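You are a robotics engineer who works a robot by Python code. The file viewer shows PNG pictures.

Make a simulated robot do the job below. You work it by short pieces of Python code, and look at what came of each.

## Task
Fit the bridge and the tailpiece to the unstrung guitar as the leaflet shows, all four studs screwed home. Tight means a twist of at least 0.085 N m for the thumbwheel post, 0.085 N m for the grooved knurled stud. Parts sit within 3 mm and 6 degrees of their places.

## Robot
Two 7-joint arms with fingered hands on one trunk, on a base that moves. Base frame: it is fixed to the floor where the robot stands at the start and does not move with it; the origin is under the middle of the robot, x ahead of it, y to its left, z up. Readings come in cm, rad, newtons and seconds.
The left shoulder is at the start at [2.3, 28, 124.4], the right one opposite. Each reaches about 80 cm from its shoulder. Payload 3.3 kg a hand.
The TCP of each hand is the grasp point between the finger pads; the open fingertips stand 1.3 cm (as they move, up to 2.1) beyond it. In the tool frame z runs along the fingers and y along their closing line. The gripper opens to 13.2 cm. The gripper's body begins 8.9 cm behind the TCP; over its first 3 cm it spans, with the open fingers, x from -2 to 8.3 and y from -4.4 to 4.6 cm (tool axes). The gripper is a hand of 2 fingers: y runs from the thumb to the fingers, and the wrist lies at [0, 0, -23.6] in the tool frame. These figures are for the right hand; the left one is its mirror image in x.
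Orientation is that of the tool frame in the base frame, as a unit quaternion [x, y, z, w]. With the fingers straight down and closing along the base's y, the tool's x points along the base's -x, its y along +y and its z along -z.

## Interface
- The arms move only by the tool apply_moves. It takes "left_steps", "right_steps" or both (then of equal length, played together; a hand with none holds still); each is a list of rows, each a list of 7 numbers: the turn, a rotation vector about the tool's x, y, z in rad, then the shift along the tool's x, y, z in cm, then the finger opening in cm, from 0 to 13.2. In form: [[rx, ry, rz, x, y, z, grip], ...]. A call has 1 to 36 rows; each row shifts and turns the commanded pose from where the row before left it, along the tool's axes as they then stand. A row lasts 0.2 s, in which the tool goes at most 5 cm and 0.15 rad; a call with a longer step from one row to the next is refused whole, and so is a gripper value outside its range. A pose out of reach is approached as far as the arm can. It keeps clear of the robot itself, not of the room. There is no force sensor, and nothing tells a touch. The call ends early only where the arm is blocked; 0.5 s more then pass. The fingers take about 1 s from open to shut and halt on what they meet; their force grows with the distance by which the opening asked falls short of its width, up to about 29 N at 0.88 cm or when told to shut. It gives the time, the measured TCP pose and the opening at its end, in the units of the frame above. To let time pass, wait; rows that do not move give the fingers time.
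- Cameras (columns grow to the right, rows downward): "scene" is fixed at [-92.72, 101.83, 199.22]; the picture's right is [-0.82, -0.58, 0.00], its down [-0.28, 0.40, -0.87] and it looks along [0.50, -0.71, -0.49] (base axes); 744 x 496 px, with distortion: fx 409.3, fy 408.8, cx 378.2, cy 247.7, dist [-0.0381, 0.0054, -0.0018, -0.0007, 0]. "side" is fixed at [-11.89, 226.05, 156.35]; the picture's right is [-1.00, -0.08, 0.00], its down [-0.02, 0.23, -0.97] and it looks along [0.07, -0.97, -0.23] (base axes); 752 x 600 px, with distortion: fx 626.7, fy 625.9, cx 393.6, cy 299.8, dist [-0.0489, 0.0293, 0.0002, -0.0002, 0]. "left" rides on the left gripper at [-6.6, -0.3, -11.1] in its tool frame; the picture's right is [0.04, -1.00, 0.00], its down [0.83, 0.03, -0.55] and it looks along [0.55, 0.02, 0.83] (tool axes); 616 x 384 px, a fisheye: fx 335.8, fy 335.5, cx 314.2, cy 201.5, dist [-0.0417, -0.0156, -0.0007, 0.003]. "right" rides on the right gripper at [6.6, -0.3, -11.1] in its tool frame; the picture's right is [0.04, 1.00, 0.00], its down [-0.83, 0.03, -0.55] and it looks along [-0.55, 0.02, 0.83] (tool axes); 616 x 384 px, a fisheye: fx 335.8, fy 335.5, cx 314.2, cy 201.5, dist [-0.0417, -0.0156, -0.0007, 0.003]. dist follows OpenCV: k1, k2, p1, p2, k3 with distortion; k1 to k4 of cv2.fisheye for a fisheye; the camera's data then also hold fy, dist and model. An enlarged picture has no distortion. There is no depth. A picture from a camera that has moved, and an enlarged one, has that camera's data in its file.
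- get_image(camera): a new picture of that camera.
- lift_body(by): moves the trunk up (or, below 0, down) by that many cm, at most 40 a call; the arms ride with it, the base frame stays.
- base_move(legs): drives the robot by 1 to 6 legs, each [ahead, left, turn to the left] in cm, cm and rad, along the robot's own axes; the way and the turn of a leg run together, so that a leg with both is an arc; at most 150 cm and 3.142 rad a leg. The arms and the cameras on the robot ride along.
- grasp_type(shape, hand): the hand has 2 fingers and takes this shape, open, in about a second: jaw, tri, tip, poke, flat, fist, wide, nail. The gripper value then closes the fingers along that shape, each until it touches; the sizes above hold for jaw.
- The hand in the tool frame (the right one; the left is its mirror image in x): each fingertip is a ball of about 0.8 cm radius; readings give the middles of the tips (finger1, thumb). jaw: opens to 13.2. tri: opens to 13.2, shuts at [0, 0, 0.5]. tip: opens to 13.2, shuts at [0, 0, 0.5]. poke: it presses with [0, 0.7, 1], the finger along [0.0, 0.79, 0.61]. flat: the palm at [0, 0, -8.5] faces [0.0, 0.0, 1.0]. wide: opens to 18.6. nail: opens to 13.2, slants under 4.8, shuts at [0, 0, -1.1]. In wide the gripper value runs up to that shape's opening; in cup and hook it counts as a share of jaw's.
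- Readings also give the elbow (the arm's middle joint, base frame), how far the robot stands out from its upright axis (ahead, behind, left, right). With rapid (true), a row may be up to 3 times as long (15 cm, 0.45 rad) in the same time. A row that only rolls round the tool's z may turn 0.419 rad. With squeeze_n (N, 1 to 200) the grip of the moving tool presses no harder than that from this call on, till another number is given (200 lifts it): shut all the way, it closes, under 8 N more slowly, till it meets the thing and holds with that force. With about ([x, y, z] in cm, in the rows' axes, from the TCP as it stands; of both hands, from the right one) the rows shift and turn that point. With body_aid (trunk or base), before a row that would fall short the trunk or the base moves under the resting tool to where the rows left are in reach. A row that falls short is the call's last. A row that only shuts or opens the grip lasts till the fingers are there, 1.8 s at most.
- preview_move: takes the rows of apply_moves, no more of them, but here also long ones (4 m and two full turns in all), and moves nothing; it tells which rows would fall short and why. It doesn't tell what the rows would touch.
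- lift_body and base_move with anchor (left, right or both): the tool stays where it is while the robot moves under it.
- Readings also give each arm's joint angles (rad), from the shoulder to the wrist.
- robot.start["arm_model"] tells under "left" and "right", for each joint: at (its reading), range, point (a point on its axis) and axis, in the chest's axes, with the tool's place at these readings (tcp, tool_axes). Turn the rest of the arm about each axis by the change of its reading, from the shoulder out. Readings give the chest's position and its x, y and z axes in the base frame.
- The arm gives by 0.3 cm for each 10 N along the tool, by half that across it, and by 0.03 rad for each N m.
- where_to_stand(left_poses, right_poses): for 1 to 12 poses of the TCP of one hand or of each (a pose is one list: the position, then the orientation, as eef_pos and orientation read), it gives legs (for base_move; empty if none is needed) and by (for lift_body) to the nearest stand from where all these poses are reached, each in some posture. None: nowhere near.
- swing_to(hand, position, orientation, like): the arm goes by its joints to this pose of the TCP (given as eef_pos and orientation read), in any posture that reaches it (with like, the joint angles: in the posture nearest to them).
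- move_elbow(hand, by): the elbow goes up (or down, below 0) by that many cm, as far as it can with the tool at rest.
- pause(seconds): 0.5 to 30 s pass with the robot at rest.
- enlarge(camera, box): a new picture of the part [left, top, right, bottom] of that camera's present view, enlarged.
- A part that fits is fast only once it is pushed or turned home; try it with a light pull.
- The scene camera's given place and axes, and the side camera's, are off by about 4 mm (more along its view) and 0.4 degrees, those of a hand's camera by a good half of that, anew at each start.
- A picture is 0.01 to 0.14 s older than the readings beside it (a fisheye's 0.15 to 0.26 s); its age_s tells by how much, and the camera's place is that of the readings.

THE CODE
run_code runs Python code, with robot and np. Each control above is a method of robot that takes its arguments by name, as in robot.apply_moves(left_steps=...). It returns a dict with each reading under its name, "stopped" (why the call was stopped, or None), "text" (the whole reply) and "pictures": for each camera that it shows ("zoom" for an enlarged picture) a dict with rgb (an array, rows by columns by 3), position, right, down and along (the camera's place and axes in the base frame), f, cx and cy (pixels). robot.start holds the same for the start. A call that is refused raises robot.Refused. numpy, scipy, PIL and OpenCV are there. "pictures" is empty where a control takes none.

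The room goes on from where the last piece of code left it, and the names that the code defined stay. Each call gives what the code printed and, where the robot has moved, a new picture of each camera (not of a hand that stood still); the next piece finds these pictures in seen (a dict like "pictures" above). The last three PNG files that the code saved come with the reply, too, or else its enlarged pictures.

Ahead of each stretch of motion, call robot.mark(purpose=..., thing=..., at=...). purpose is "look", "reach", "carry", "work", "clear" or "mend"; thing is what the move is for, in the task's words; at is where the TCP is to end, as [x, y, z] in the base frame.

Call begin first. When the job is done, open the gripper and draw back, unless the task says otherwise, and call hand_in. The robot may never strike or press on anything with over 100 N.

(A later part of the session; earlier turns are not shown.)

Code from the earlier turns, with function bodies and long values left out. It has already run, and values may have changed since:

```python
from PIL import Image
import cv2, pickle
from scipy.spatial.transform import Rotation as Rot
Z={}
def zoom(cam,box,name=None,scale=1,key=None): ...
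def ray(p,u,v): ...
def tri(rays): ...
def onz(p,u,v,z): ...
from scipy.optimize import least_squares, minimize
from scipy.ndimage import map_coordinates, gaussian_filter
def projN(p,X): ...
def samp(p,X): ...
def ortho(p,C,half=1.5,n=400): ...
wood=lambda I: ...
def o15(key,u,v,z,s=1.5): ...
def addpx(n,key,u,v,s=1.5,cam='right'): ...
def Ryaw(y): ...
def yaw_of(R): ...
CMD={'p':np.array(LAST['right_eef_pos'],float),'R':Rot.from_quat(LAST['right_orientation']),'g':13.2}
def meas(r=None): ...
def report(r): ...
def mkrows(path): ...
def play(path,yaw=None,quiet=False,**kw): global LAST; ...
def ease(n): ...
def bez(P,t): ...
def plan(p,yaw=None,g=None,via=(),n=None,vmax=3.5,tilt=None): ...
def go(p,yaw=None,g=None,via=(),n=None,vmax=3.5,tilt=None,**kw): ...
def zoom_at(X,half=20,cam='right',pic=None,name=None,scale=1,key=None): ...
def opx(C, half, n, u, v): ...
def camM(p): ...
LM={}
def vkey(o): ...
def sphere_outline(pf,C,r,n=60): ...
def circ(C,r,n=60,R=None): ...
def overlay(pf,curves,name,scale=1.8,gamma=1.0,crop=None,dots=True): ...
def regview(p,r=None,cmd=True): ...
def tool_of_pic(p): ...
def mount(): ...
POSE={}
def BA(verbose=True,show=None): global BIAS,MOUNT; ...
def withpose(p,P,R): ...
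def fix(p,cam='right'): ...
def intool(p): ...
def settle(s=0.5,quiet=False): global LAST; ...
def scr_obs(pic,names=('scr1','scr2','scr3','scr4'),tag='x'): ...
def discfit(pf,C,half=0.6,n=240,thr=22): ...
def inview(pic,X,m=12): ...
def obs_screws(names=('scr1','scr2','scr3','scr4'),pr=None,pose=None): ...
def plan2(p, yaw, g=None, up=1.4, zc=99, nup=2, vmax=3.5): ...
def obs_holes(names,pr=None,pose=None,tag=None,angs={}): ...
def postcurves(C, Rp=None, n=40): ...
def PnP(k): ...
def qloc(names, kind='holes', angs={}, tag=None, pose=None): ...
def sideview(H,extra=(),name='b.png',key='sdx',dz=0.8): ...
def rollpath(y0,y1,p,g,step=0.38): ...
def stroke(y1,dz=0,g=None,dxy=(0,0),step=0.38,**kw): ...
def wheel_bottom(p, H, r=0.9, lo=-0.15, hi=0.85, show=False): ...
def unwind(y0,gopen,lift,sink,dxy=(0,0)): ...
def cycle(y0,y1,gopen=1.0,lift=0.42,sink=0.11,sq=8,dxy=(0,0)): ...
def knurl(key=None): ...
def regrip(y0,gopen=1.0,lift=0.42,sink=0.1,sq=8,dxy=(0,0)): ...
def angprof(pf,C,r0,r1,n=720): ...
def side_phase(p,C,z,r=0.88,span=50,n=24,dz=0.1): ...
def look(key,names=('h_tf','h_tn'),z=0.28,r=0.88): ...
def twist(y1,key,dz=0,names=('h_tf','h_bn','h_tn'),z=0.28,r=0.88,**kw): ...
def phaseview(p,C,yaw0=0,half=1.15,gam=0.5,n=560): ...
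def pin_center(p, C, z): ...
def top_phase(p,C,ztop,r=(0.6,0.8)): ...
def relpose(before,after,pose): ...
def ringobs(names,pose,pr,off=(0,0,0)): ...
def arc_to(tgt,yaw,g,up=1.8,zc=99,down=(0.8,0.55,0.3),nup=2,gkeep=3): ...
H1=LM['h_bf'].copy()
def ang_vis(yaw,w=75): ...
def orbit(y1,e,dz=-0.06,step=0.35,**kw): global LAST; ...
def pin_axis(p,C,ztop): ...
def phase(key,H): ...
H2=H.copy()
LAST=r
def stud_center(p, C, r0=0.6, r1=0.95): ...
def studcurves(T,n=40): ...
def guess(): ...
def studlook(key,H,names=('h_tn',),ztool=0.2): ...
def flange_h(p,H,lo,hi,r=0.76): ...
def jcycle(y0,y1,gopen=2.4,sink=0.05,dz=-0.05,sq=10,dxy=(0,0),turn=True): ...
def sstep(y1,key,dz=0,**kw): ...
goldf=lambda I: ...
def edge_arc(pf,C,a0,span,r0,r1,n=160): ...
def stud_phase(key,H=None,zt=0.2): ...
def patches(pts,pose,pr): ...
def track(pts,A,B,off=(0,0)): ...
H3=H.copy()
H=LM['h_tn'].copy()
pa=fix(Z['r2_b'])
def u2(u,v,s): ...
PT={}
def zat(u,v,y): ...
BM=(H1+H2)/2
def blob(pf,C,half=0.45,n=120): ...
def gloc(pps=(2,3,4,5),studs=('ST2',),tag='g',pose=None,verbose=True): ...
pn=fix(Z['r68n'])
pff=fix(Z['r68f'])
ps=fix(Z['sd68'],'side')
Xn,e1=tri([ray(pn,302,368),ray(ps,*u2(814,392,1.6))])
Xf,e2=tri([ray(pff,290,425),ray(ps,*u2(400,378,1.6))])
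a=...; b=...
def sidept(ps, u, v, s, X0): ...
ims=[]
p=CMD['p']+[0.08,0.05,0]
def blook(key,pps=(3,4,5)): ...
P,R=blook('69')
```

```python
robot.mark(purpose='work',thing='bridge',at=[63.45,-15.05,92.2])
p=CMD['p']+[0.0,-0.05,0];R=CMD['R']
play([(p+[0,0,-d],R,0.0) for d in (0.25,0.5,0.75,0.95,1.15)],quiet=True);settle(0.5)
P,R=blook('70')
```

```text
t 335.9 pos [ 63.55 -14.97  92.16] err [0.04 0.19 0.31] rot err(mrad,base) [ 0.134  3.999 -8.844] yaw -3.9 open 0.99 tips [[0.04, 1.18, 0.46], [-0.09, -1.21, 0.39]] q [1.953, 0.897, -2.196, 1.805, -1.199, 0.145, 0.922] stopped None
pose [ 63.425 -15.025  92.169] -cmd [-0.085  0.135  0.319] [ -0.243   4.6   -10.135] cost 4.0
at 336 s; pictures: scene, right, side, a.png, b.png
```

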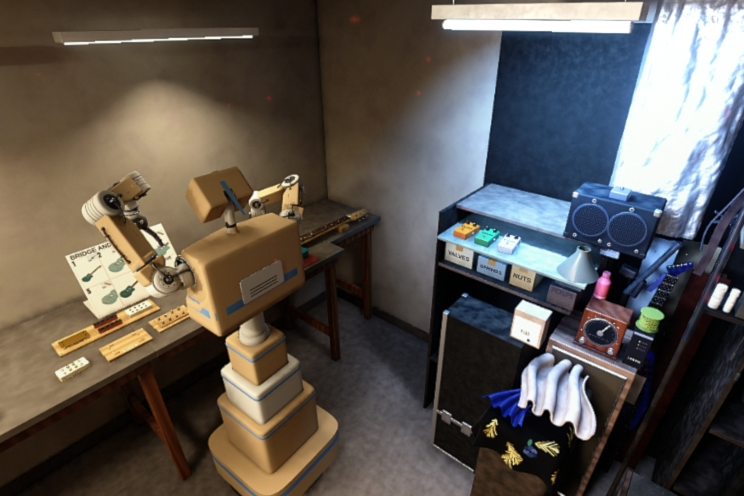

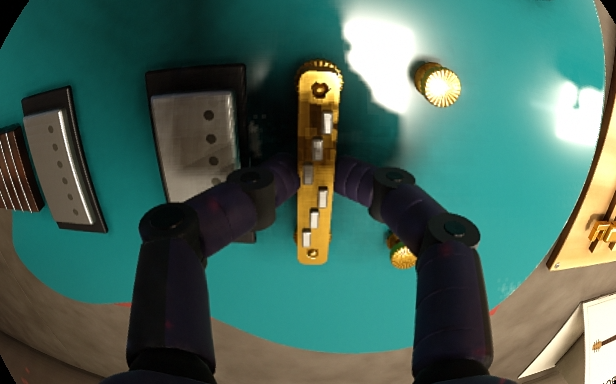

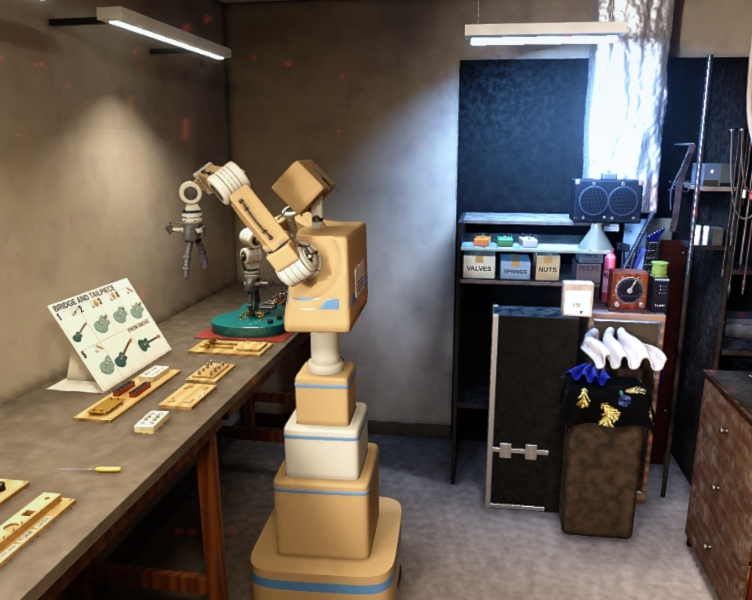

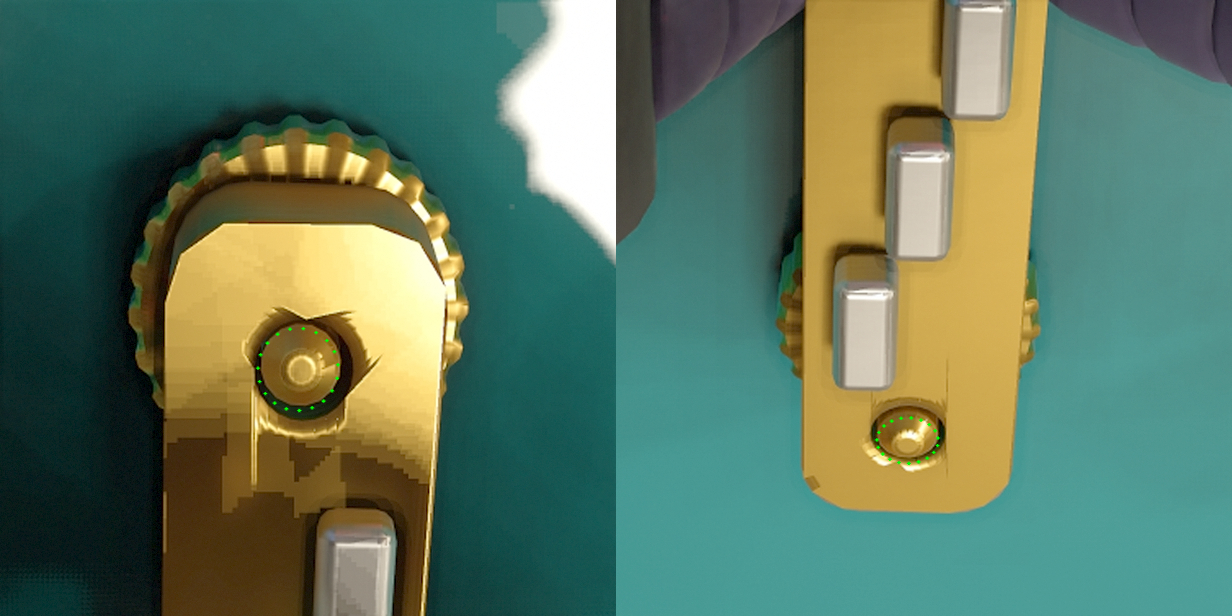

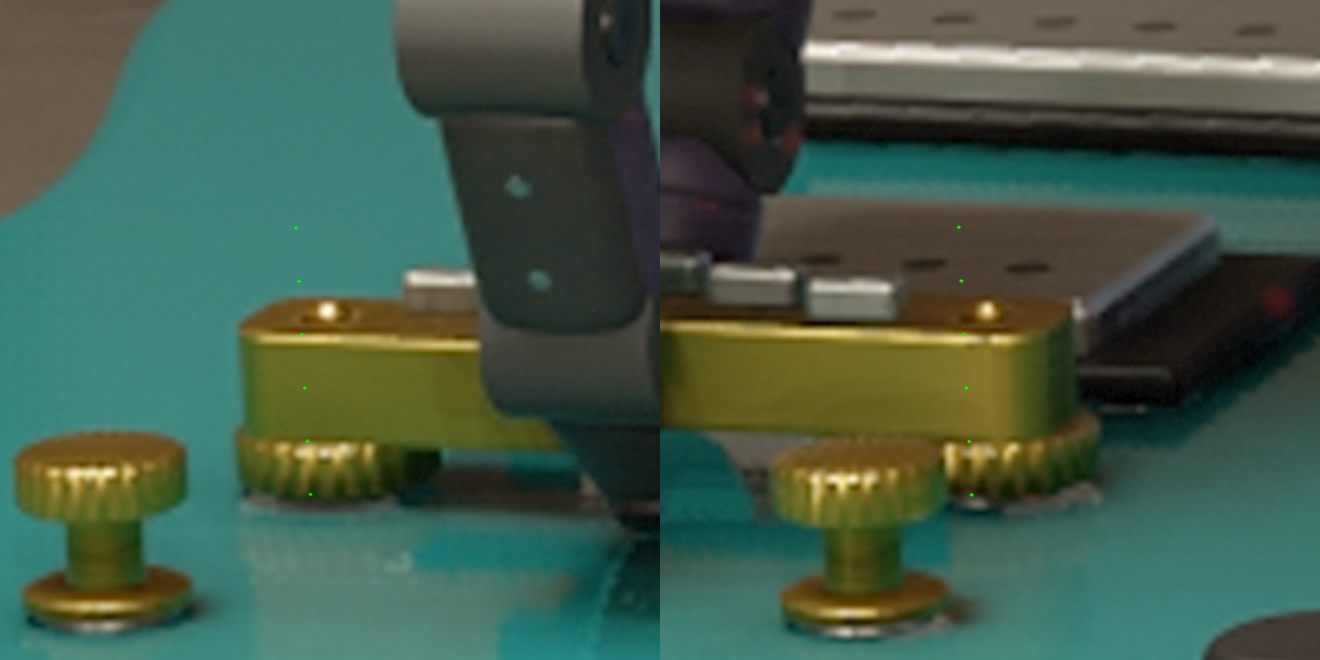

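```python
zoom_at(BM+[0,0.5,0.6],10,'side',key='sd70m');pf=fix(Z['sd70m'],'side')
N=P+R@[0,1.55,1.4];print(N)
G=N.copy();G[2]=90.83
u,v=(projN(pf,G)*3.5).astype(int)
overlay(pf,[G,N],'a.png',3.5,0.55,crop=(u-500,v-500,u+500,v+400))
# slip of the bridge in the hand
for k in ['r68f','r69f','r70f','r68n','r69n','r70n']:
    g=cv2.cvtColor(Z[k]['rgb'],cv2.COLOR_RGB2GRAY).astype(np.float32);g0=cv2.cvtColor(Z['r68'+k[-1]]['rgb'],cv2.COLOR_RGB2GRAY).astype(np.float32)
    T=g0[250:390,210:290] if k[-1]=='f' else g0[500:610,305:400]
    m=cv2.matchTemplate(g,T,cv2.TM_CCOEFF_NORMED);print(k,np.unravel_index(m.argmax(),m.shape),m.max())
```

```text
[ 63.538 -13.48   90.768]
r68f (np.int64(250), np.int64(210)) 0.9999993
r69f (np.int64(250), np.int64(210)) 0.9912388
r70f (np.int64(257), np.int64(211)) 0.9912337
r68n (np.int64(500), np.int64(305)) 0.9999997
r69n (np.int64(500), np.int64(305)) 0.99359393
r70n (np.int64(502), np.int64(307)) 0.97897226
at 336 s; pictures: a.png
```

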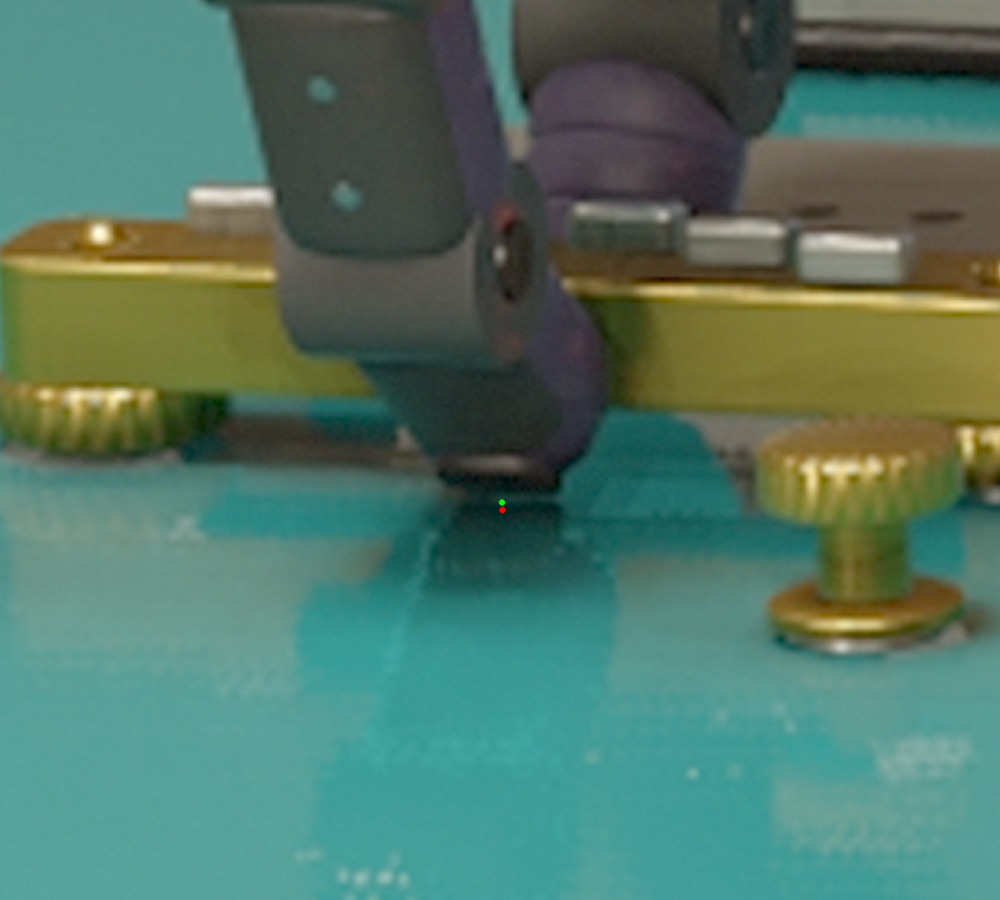

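```python
p=CMD['p'].copy();R=CMD['R']
play([(p+[0,0,0.25],R,0.0),(p+[0,0,0.5],R,0.0)],quiet=True);settle(0.5)
P,R=blook('71')
```

```text
t 337.0 pos [ 63.6  -15.1   92.45] err [0.09 0.06 0.1 ] rot err(mrad,base) [-1.731  8.065 -8.844] yaw -3.9 open 0.98 tips [[0.0, 1.2, 0.48], [-0.09, -1.21, 0.39]] q [1.958, 0.897, -2.192, 1.805, -1.208, 0.15, 0.923] stopped None
pose [ 63.435 -15.075  92.407] -cmd [-0.075  0.085  0.057] [ -1.885   6.192 -10.102] cost 4.5
at 337 s; pictures: scene, side, a.png, b.png
```

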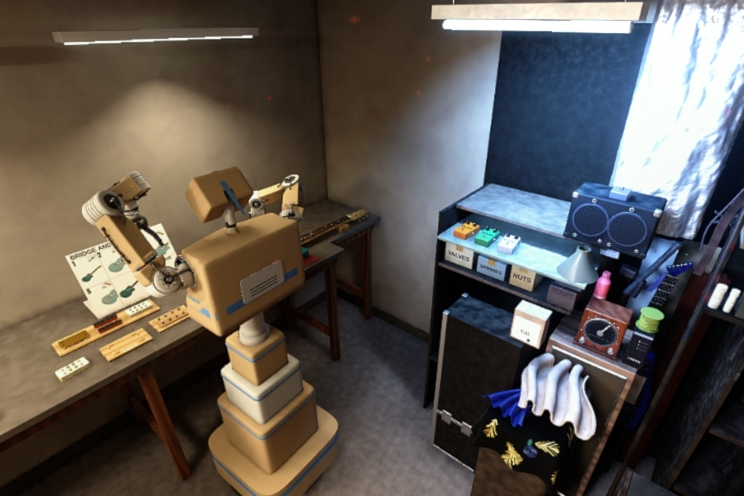

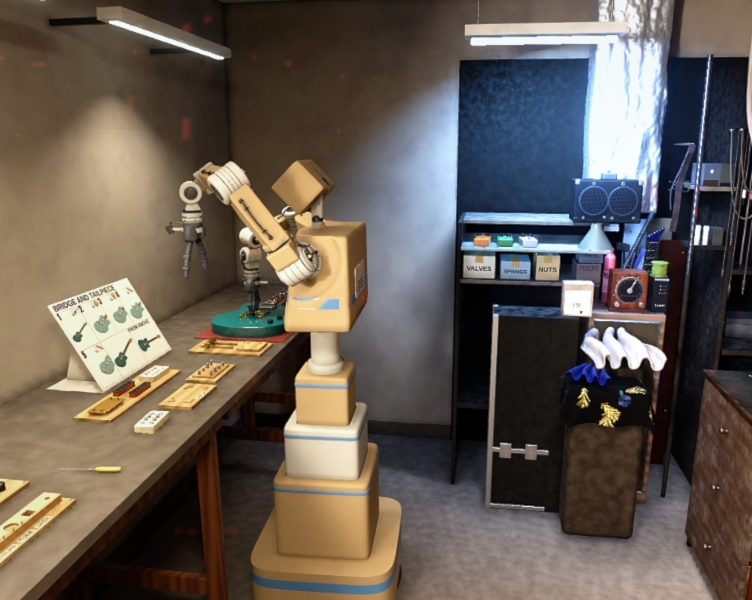

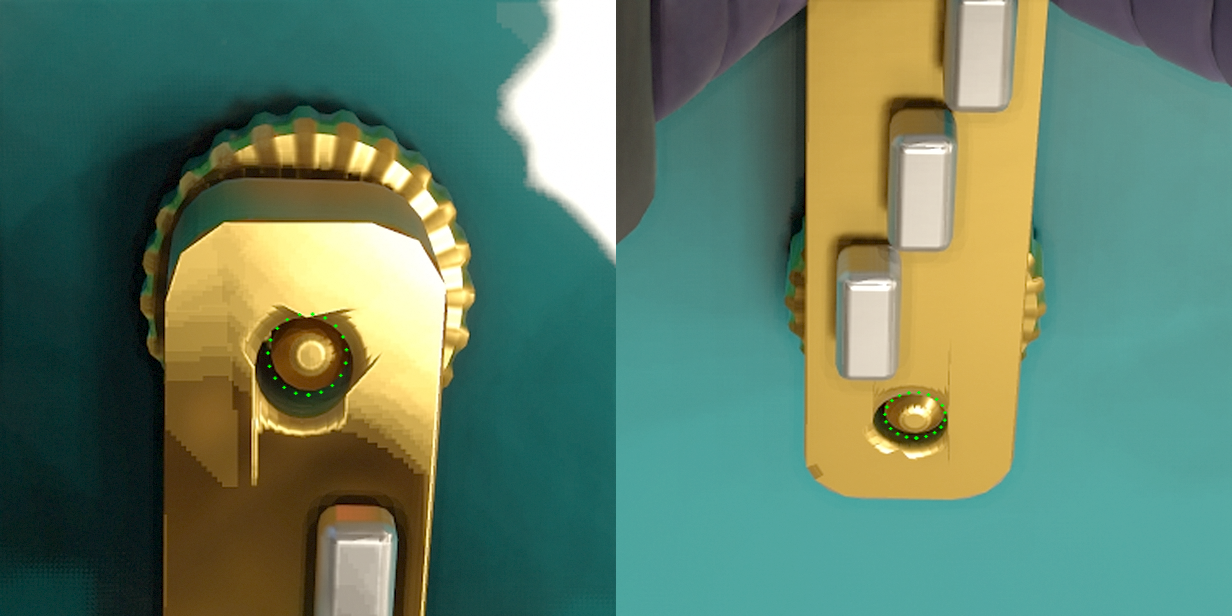

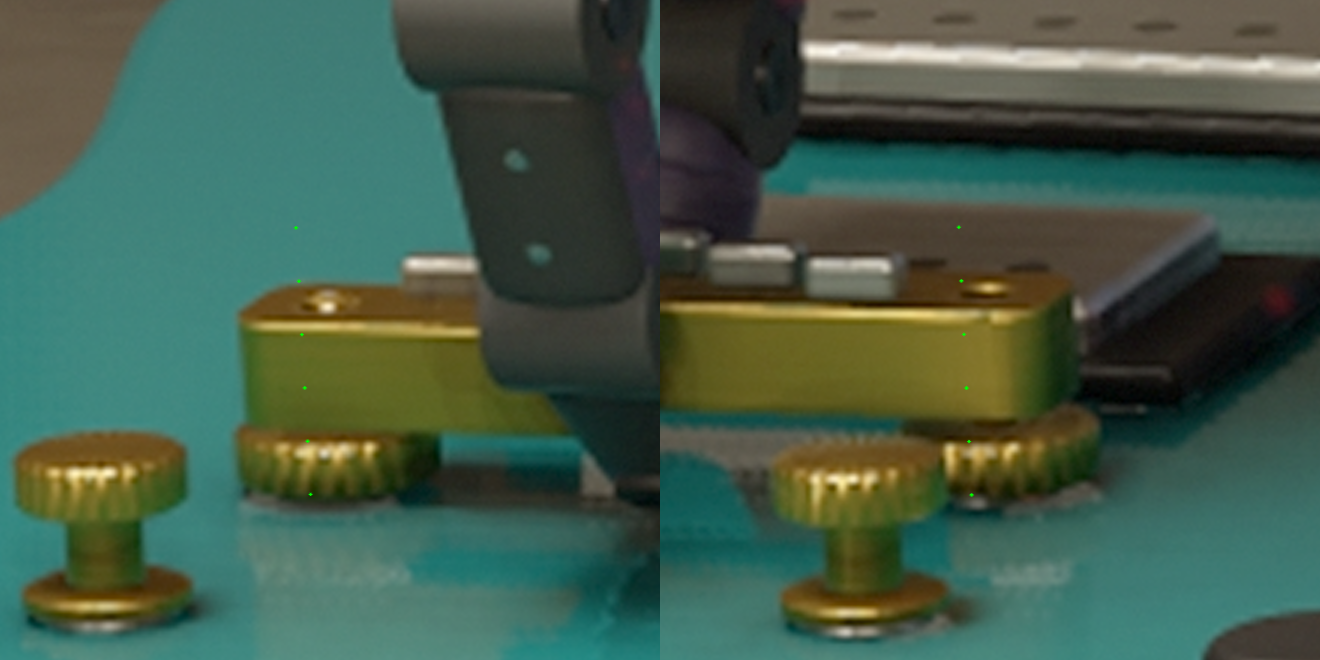

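```python
p=CMD['p']+[0,0.02,0];R=CMD['R']
play([(p+[0,0,-d],R,0.0) for d in (0.2,0.45,0.65,0.8)],quiet=True,squeeze_n=200);settle(0.5)
P,R=blook('72')
for k in ['sd70f','sd72f','sd70n','sd72n']:
    pf=fix(Z[k],'side');Hh=H1 if k[-1]=='f' else H2;zz=np.arange(1.2,2.0,0.005);out=[]
    for a in np.linspace(-0.25,0.25,6):
        I=samp(pf,Hh+[0.05+a,0.7,0]+zz[:,None]*[0,0,1]).sum(1);w=np.clip(I-np.percentile(I,80),0,None)*(zz<1.7);out.append((w*zz).sum()/w.sum())
    print(k,np.round(np.mean(out),3))
```

```text
t 338.6 pos [ 63.55 -15.19  92.16] err [ 0.04 -0.05  0.61] rot err(mrad,base) [ -1.932   2.067 -10.843] yaw -3.9 open 1.08 tips [[0.01, 1.21, 0.4], [-0.01, -1.1, 0.43]] q [1.946, 0.897, -2.19, 1.801, -1.201, 0.141, 0.92] stopped None
pose [ 63.423 -15.073  92.086] -cmd [-0.087  0.067  0.536] [ -0.901   5.119 -10.839] cost 5.4
sd70f 1.517
sd72f 1.522
sd70n 1.513
sd72n 1.521
at 339 s; pictures: scene, right, side, a.png, b.png
```

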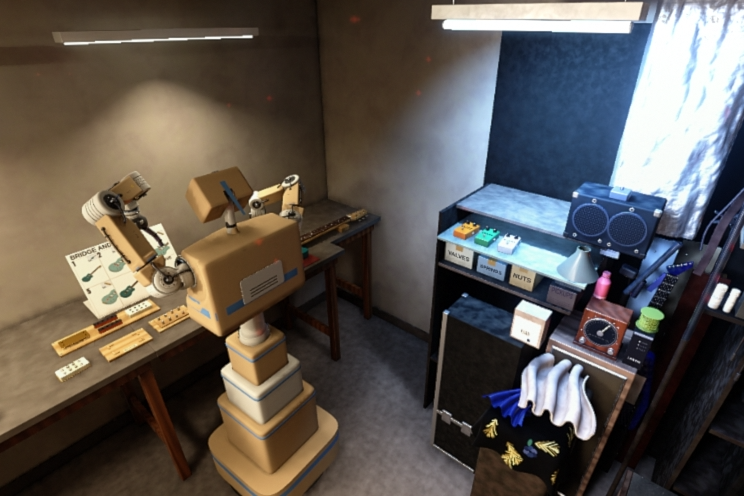

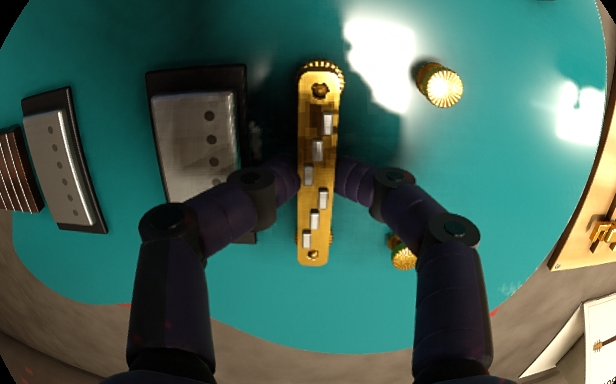

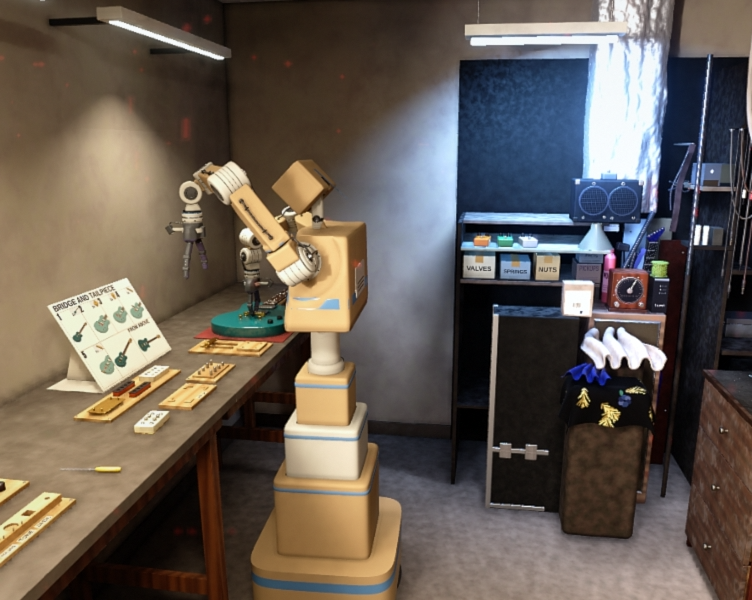

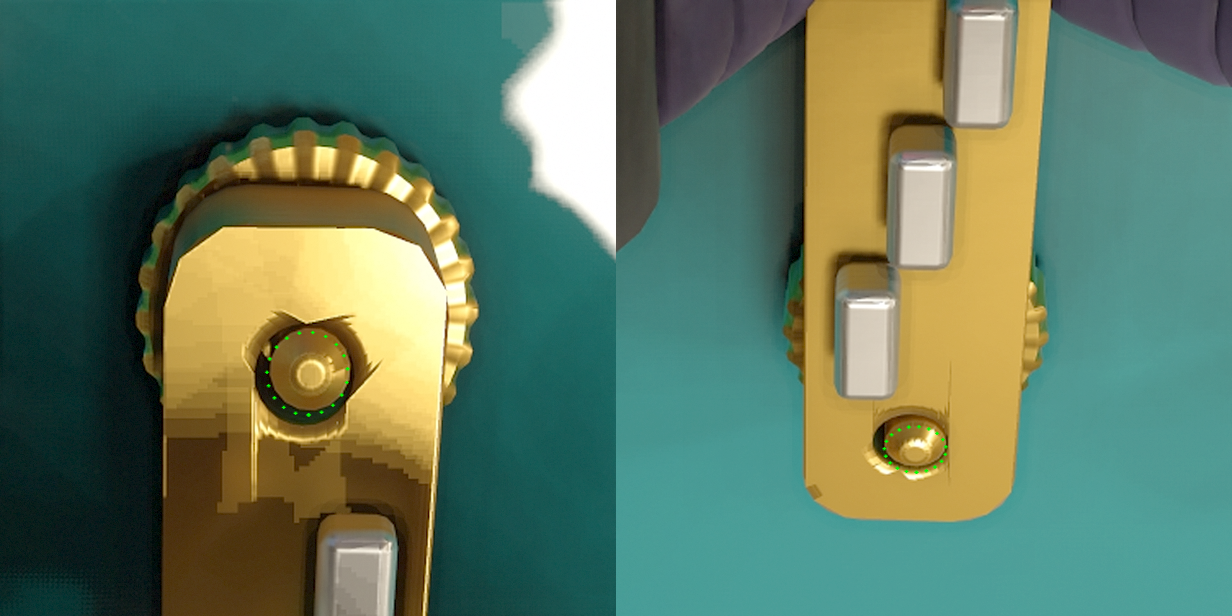

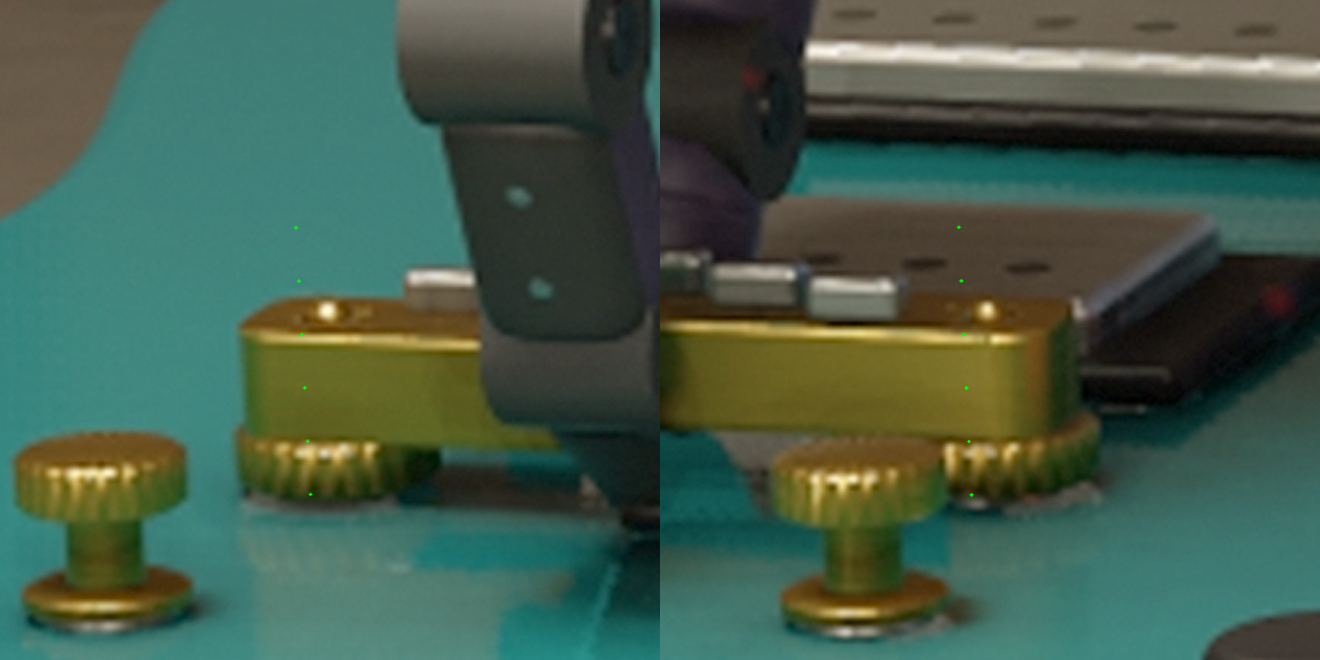

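```python
ps=fix(Z['sd67'],'side')
P67,R67=POSE[vkey((None,'right',Z['r67']))]
def onplane(pf,u,v,X0,n,s=1.0):
    o,d=ray(pf,*u2(u,v,s));return o+d*((X0-o)@n)/(d@n)
ax=R67[:,0]
for nm,(u,v),off in [('thumb DIP',(438,390),-0.92),('thumb DIP bottom',(438,444),-0.92),('thumb PIP',(291,218),-1.0),('finger DIP',(766,437),-0.82),('finger DIP bottom',(766,487),-0.82),('finger PIP',(830,243),-0.9),('nail tip',(680,570),-0.3),('nail back',(734,541),0.0),('ball left',(641,505),0)]:
    X=onplane(ps,u,v,P67+ax*off,ax,1.6);print(nm,R67.T@(X-P67))
# tailpiece
zoom_at(np.array([71.6,16.5,88.4]),8,'side',key='sd_tp');pt=fix(Z['sd_tp'],'side')
u,v=(projN(pt,np.array([71.4,16.5,88.4]))*3.6).astype(int)
overlay(pt,[],'a.png',3.6,0.7,crop=(u-600,v-500,u+600,v+400));print('crop',u-600,v-500)
zoom_at(H3+[0,0,0.7],8,'side',key='sd_s1');pq=fix(Z['sd_s1'],'side')
u,v=(projN(pq,H3+[0,0,0.7])*7).astype(int)
overlay(pq,[circ(H3+[0,0,1.42],0.75),circ(H3+[0,0,0.95],0.75),circ(H3+[0,0,0.23],0.75),circ(H3+[0,0,0.08],0.75),circ(H3+[0,0,0.23],0.37,30)],'b.png',7,0.7,crop=(u-400,v-350,u+400,v+350))
overlay(pq,[],'c.png',7,0.7,crop=(u-400,v-350,u+400,v+350));
```

```text
thumb DIP [-0.92  -2.173 -1.478]
thumb DIP bottom [-0.92  -2.232 -0.62 ]
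thumb PIP [-1.    -4.301 -4.12 ]
finger DIP [-0.82   2.976 -0.947]
finger DIP bottom [-0.82   2.926 -0.154]
finger PIP [-0.9    4.22  -4.083]
nail tip [-0.3    1.236  1.41 ]
nail back [-0.     1.999  1.006]
ball left [-0.     0.543  0.503]
crop 797 595
at 339 s; pictures: a.png, b.png, c.png
```

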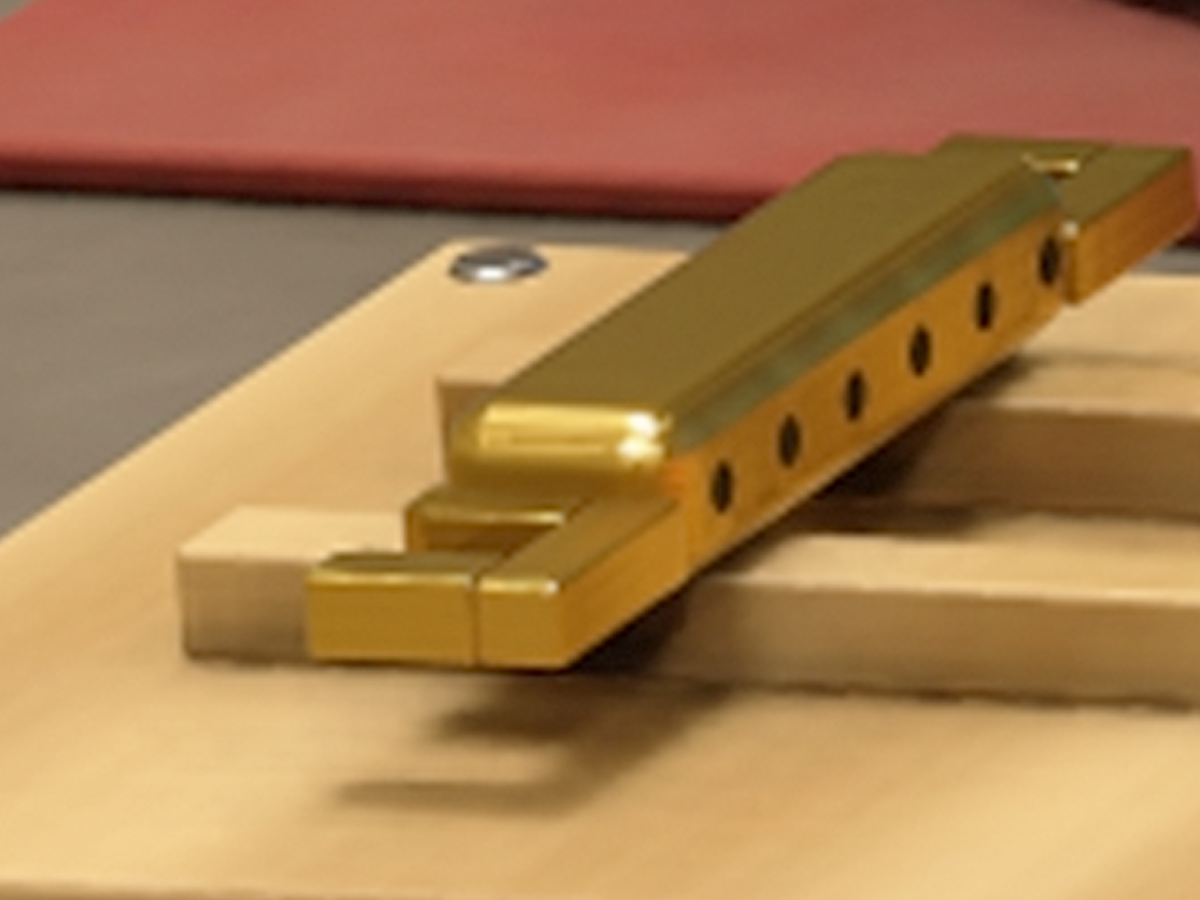

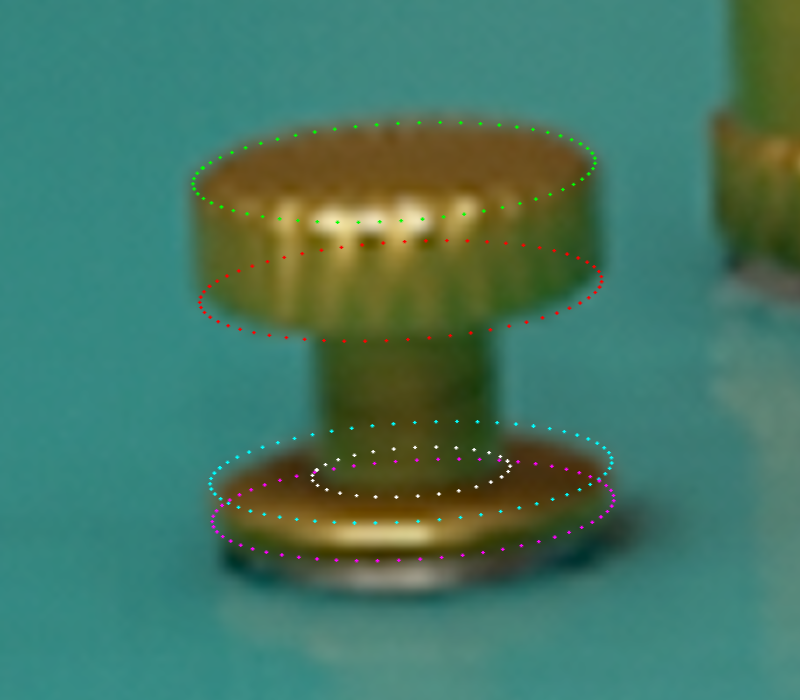

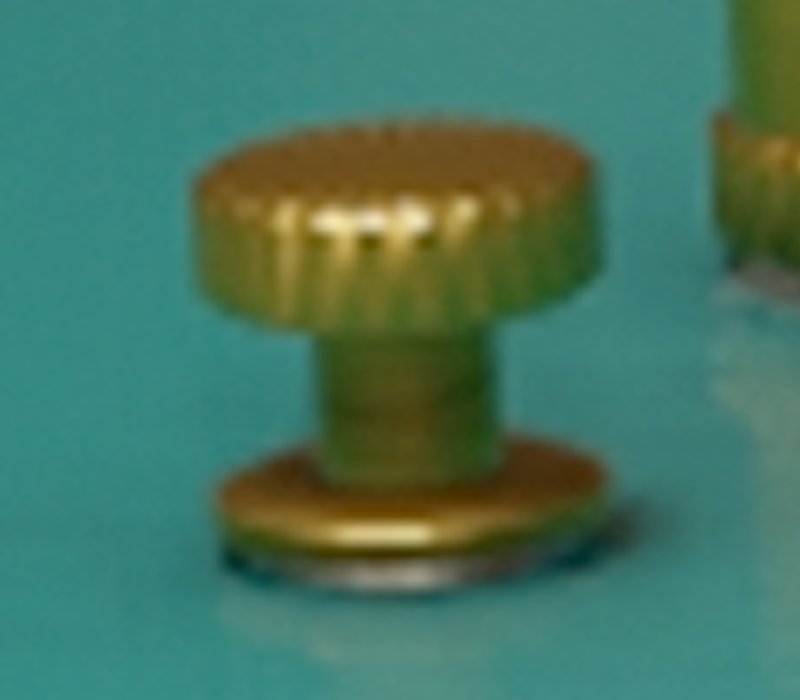

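```python
p6=fix(Z['r66t']);s6=1000/Z['r66t']['rgb'].shape[1]
def sp(u,v): return ray(pt,*u2(u+797,v+595,3.6))
def hp(u,v): return ray(p6,*u2(u,v,s6))
def ap(u,v): return ray(pa,*u2(u,v,2))
F={'M back top':[hp(586,290),ap(232,700),sp(1190,150)],'M back bottom':[hp(632,278),ap(234,687)],'M tip top':[hp(230,276),ap(223,826),sp(950,136)],
'P back top':[ap(989,768),sp(562,584)],'P tip top':[ap(962,891),sp(308,572)],'hole0':[hp(701,772),ap(420,710),sp(1049,260)],'hole1':[hp(739,944),ap(497,718),sp(986,306)],'hole5':[ap(807,746),sp(721,486)],'hole4':[ap(729,738),sp(789,441)],'hole3':[ap(653,732),sp(854,396)],'hole2':[ap(574,725),sp(920,350)],
'rail end P':[ap(741,997),sp(178,555)]}
for k,v in F.items():
    X,e=tri(v);PT[k]=X;print(k,X,e)
X0=PT['P back top'];nb=np.array([0.07,0.9975,0])
o,d=sp(566,668);print('P back bottom',o+d*((X0-o)@nb)/(d@nb))
o,d=sp(310,658);print('P tip bottom',o+d*((X0-o)@nb)/(d@nb))
zt=PT['M back top'][2]
for nm,(u,v) in {'outer prong inner root':(495,407),'outer prong chamfer a':(302,402),'outer prong chamfer b':(257,375),'tip outer':(230,276),'back outer':(586,290),'bar front outer':(473,290),'inner prong root':(540,573),'inner chamfer a':(355,570),'inner chamfer b':(323,588),'bar end':(668,678)}.items():
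    PT[nm]=onz(p6,*u2(u,v,s6),zt);d=PT[nm]-PT['M back top'];print(nm,'a',round(d@nb,3),'b',round(d@[0.9975,-0.07,0],3))
```

```text
M back top [70.18   8.559 88.482] [0.037, 0.027, 0.015]
M back bottom [70.222  8.569 87.797] [0.035, 0.035]
M tip top [71.931  8.434 88.498] [0.024, 0.014, 0.014]
P back top [70.862 18.688 88.536] [0.022, 0.022]
P tip top [72.62  18.591 88.538] [0.012, 0.012]
hole0 [70.293 11.04  88.445] [0.008, 0.003, 0.008]
hole1 [70.369 12.074 88.436] [0.012, 0.013, 0.002]
hole5 [70.672 16.237 88.445] [0.003, 0.003]
hole4 [70.592 15.185 88.434] [0.006, 0.006]
hole3 [70.525 14.16  88.436] [0.0, 0.0]
hole2 [70.455 13.099 88.435] [0.0, 0.0]
rail end P [74.624 15.856 87.739] [0.01, 0.01]
P back bottom [70.853 18.689 87.945]
P tip bottom [72.648 18.563 87.926]
outer prong inner root a 0.576 b 0.569
outer prong chamfer a a 0.584 b 1.563
outer prong chamfer b a 0.462 b 1.754
tip outer a 0.006 b 1.739
back outer a 0.013 b -0.038
bar front outer a 0.031 b 0.533
inner prong root a 1.403 b 0.549
inner chamfer a a 1.419 b 1.544
inner chamfer b a 1.519 b 1.747
bar end a 1.945 b -0.017
at 339 s; pictures: none, as the robot has not moved
```

```python
TC=np.array([71.398,13.568,88.52])
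p=CMD['p'].copy();R=CMD['R']
robot.mark(purpose='clear',thing='bridge',at=[float(p[0]),float(p[1]),float(p[2]+3.0)])
q=p+[0,0.03,0.48]
play([(q,R,0.0),(q,R,2.2),(q+[0,0,0.9],R,2.2),(q+[0,0,2.5],R,2.4)],quiet=True)
tgt=np.array([71.31,13.42,89.0])
robot.mark(purpose='reach',thing='tailpiece',at=[float(x) for x in tgt])
path,y=arc_to(tgt,86.7,3.3,up=0,zc=98.5,down=(1.1,0.75,0.45,0.2),nup=0,gkeep=0)
print(np.round([q[0] for q in path],1))
play(path,y,quiet=True);settle(0.5)
P,Rm=qloc(['scr2','scr3','scr4'],'scr')
print('tailpiece hook top centre in tool',Rm.T@(TC-P))
zoom('right',[200,0,420,330],key='r73',name='a.png',scale=1.6)
zoom_at(TC,14,'side',name='b.png',scale=1.6,key='sd73')
zoom_at(BM+[0,0,1.0],18,'side',name='c.png',scale=1.6,key='sd73b');
```

```text
[[ 63.6 -14.9  95.1]
 [ 63.7 -14.3  95.6]
 [ 64.1 -13.   96.2]
 [ 64.6 -11.1  96.6]
 [ 65.3  -8.7  97. ]
 [ 66.1  -5.8  97.2]
 [ 67.   -2.5  97.2]
 [ 67.9   0.8  97. ]
 [ 68.8   4.1  96.6]
 [ 69.6   7.   96.1]
 [ 70.2   9.4  95.3]
 [ 70.7  11.3  94.4]
 [ 71.1  12.6  93.5]
 [ 71.3  13.2  92.5]
 [ 71.3  13.4  91.5]
 [ 71.3  13.4  90.4]
 [ 71.3  13.4  89.6]
 [ 71.3  13.4  89.2]
 [ 71.3  13.4  89. ]]
t 345.8 pos [71.47 13.42 89.04] err [0.16 0.   0.04] rot err(mrad,base) [ 0.163  5.652 -7.445] yaw 86.7 open 3.37 tips [[0.0, 2.43, 0.53], [-0.02, -2.58, 0.44]] q [1.778, -0.073, -2.234, 1.189, -0.993, 0.419, -0.202] stopped None
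scr3 [-0.078  0.022  0.   ] 0.259 True
scr4 [-0.087  0.046  0.   ] 0.265 True
pose [71.453 13.453 89.121] -cmd [0.143 0.033 0.121] [-2.035  3.693 -4.524] n 2 cost 5.5
tailpiece hook top centre in tool [-0.113  0.06   0.601]
at 346 s; pictures: scene, right, side, a.png, b.png, c.png
```

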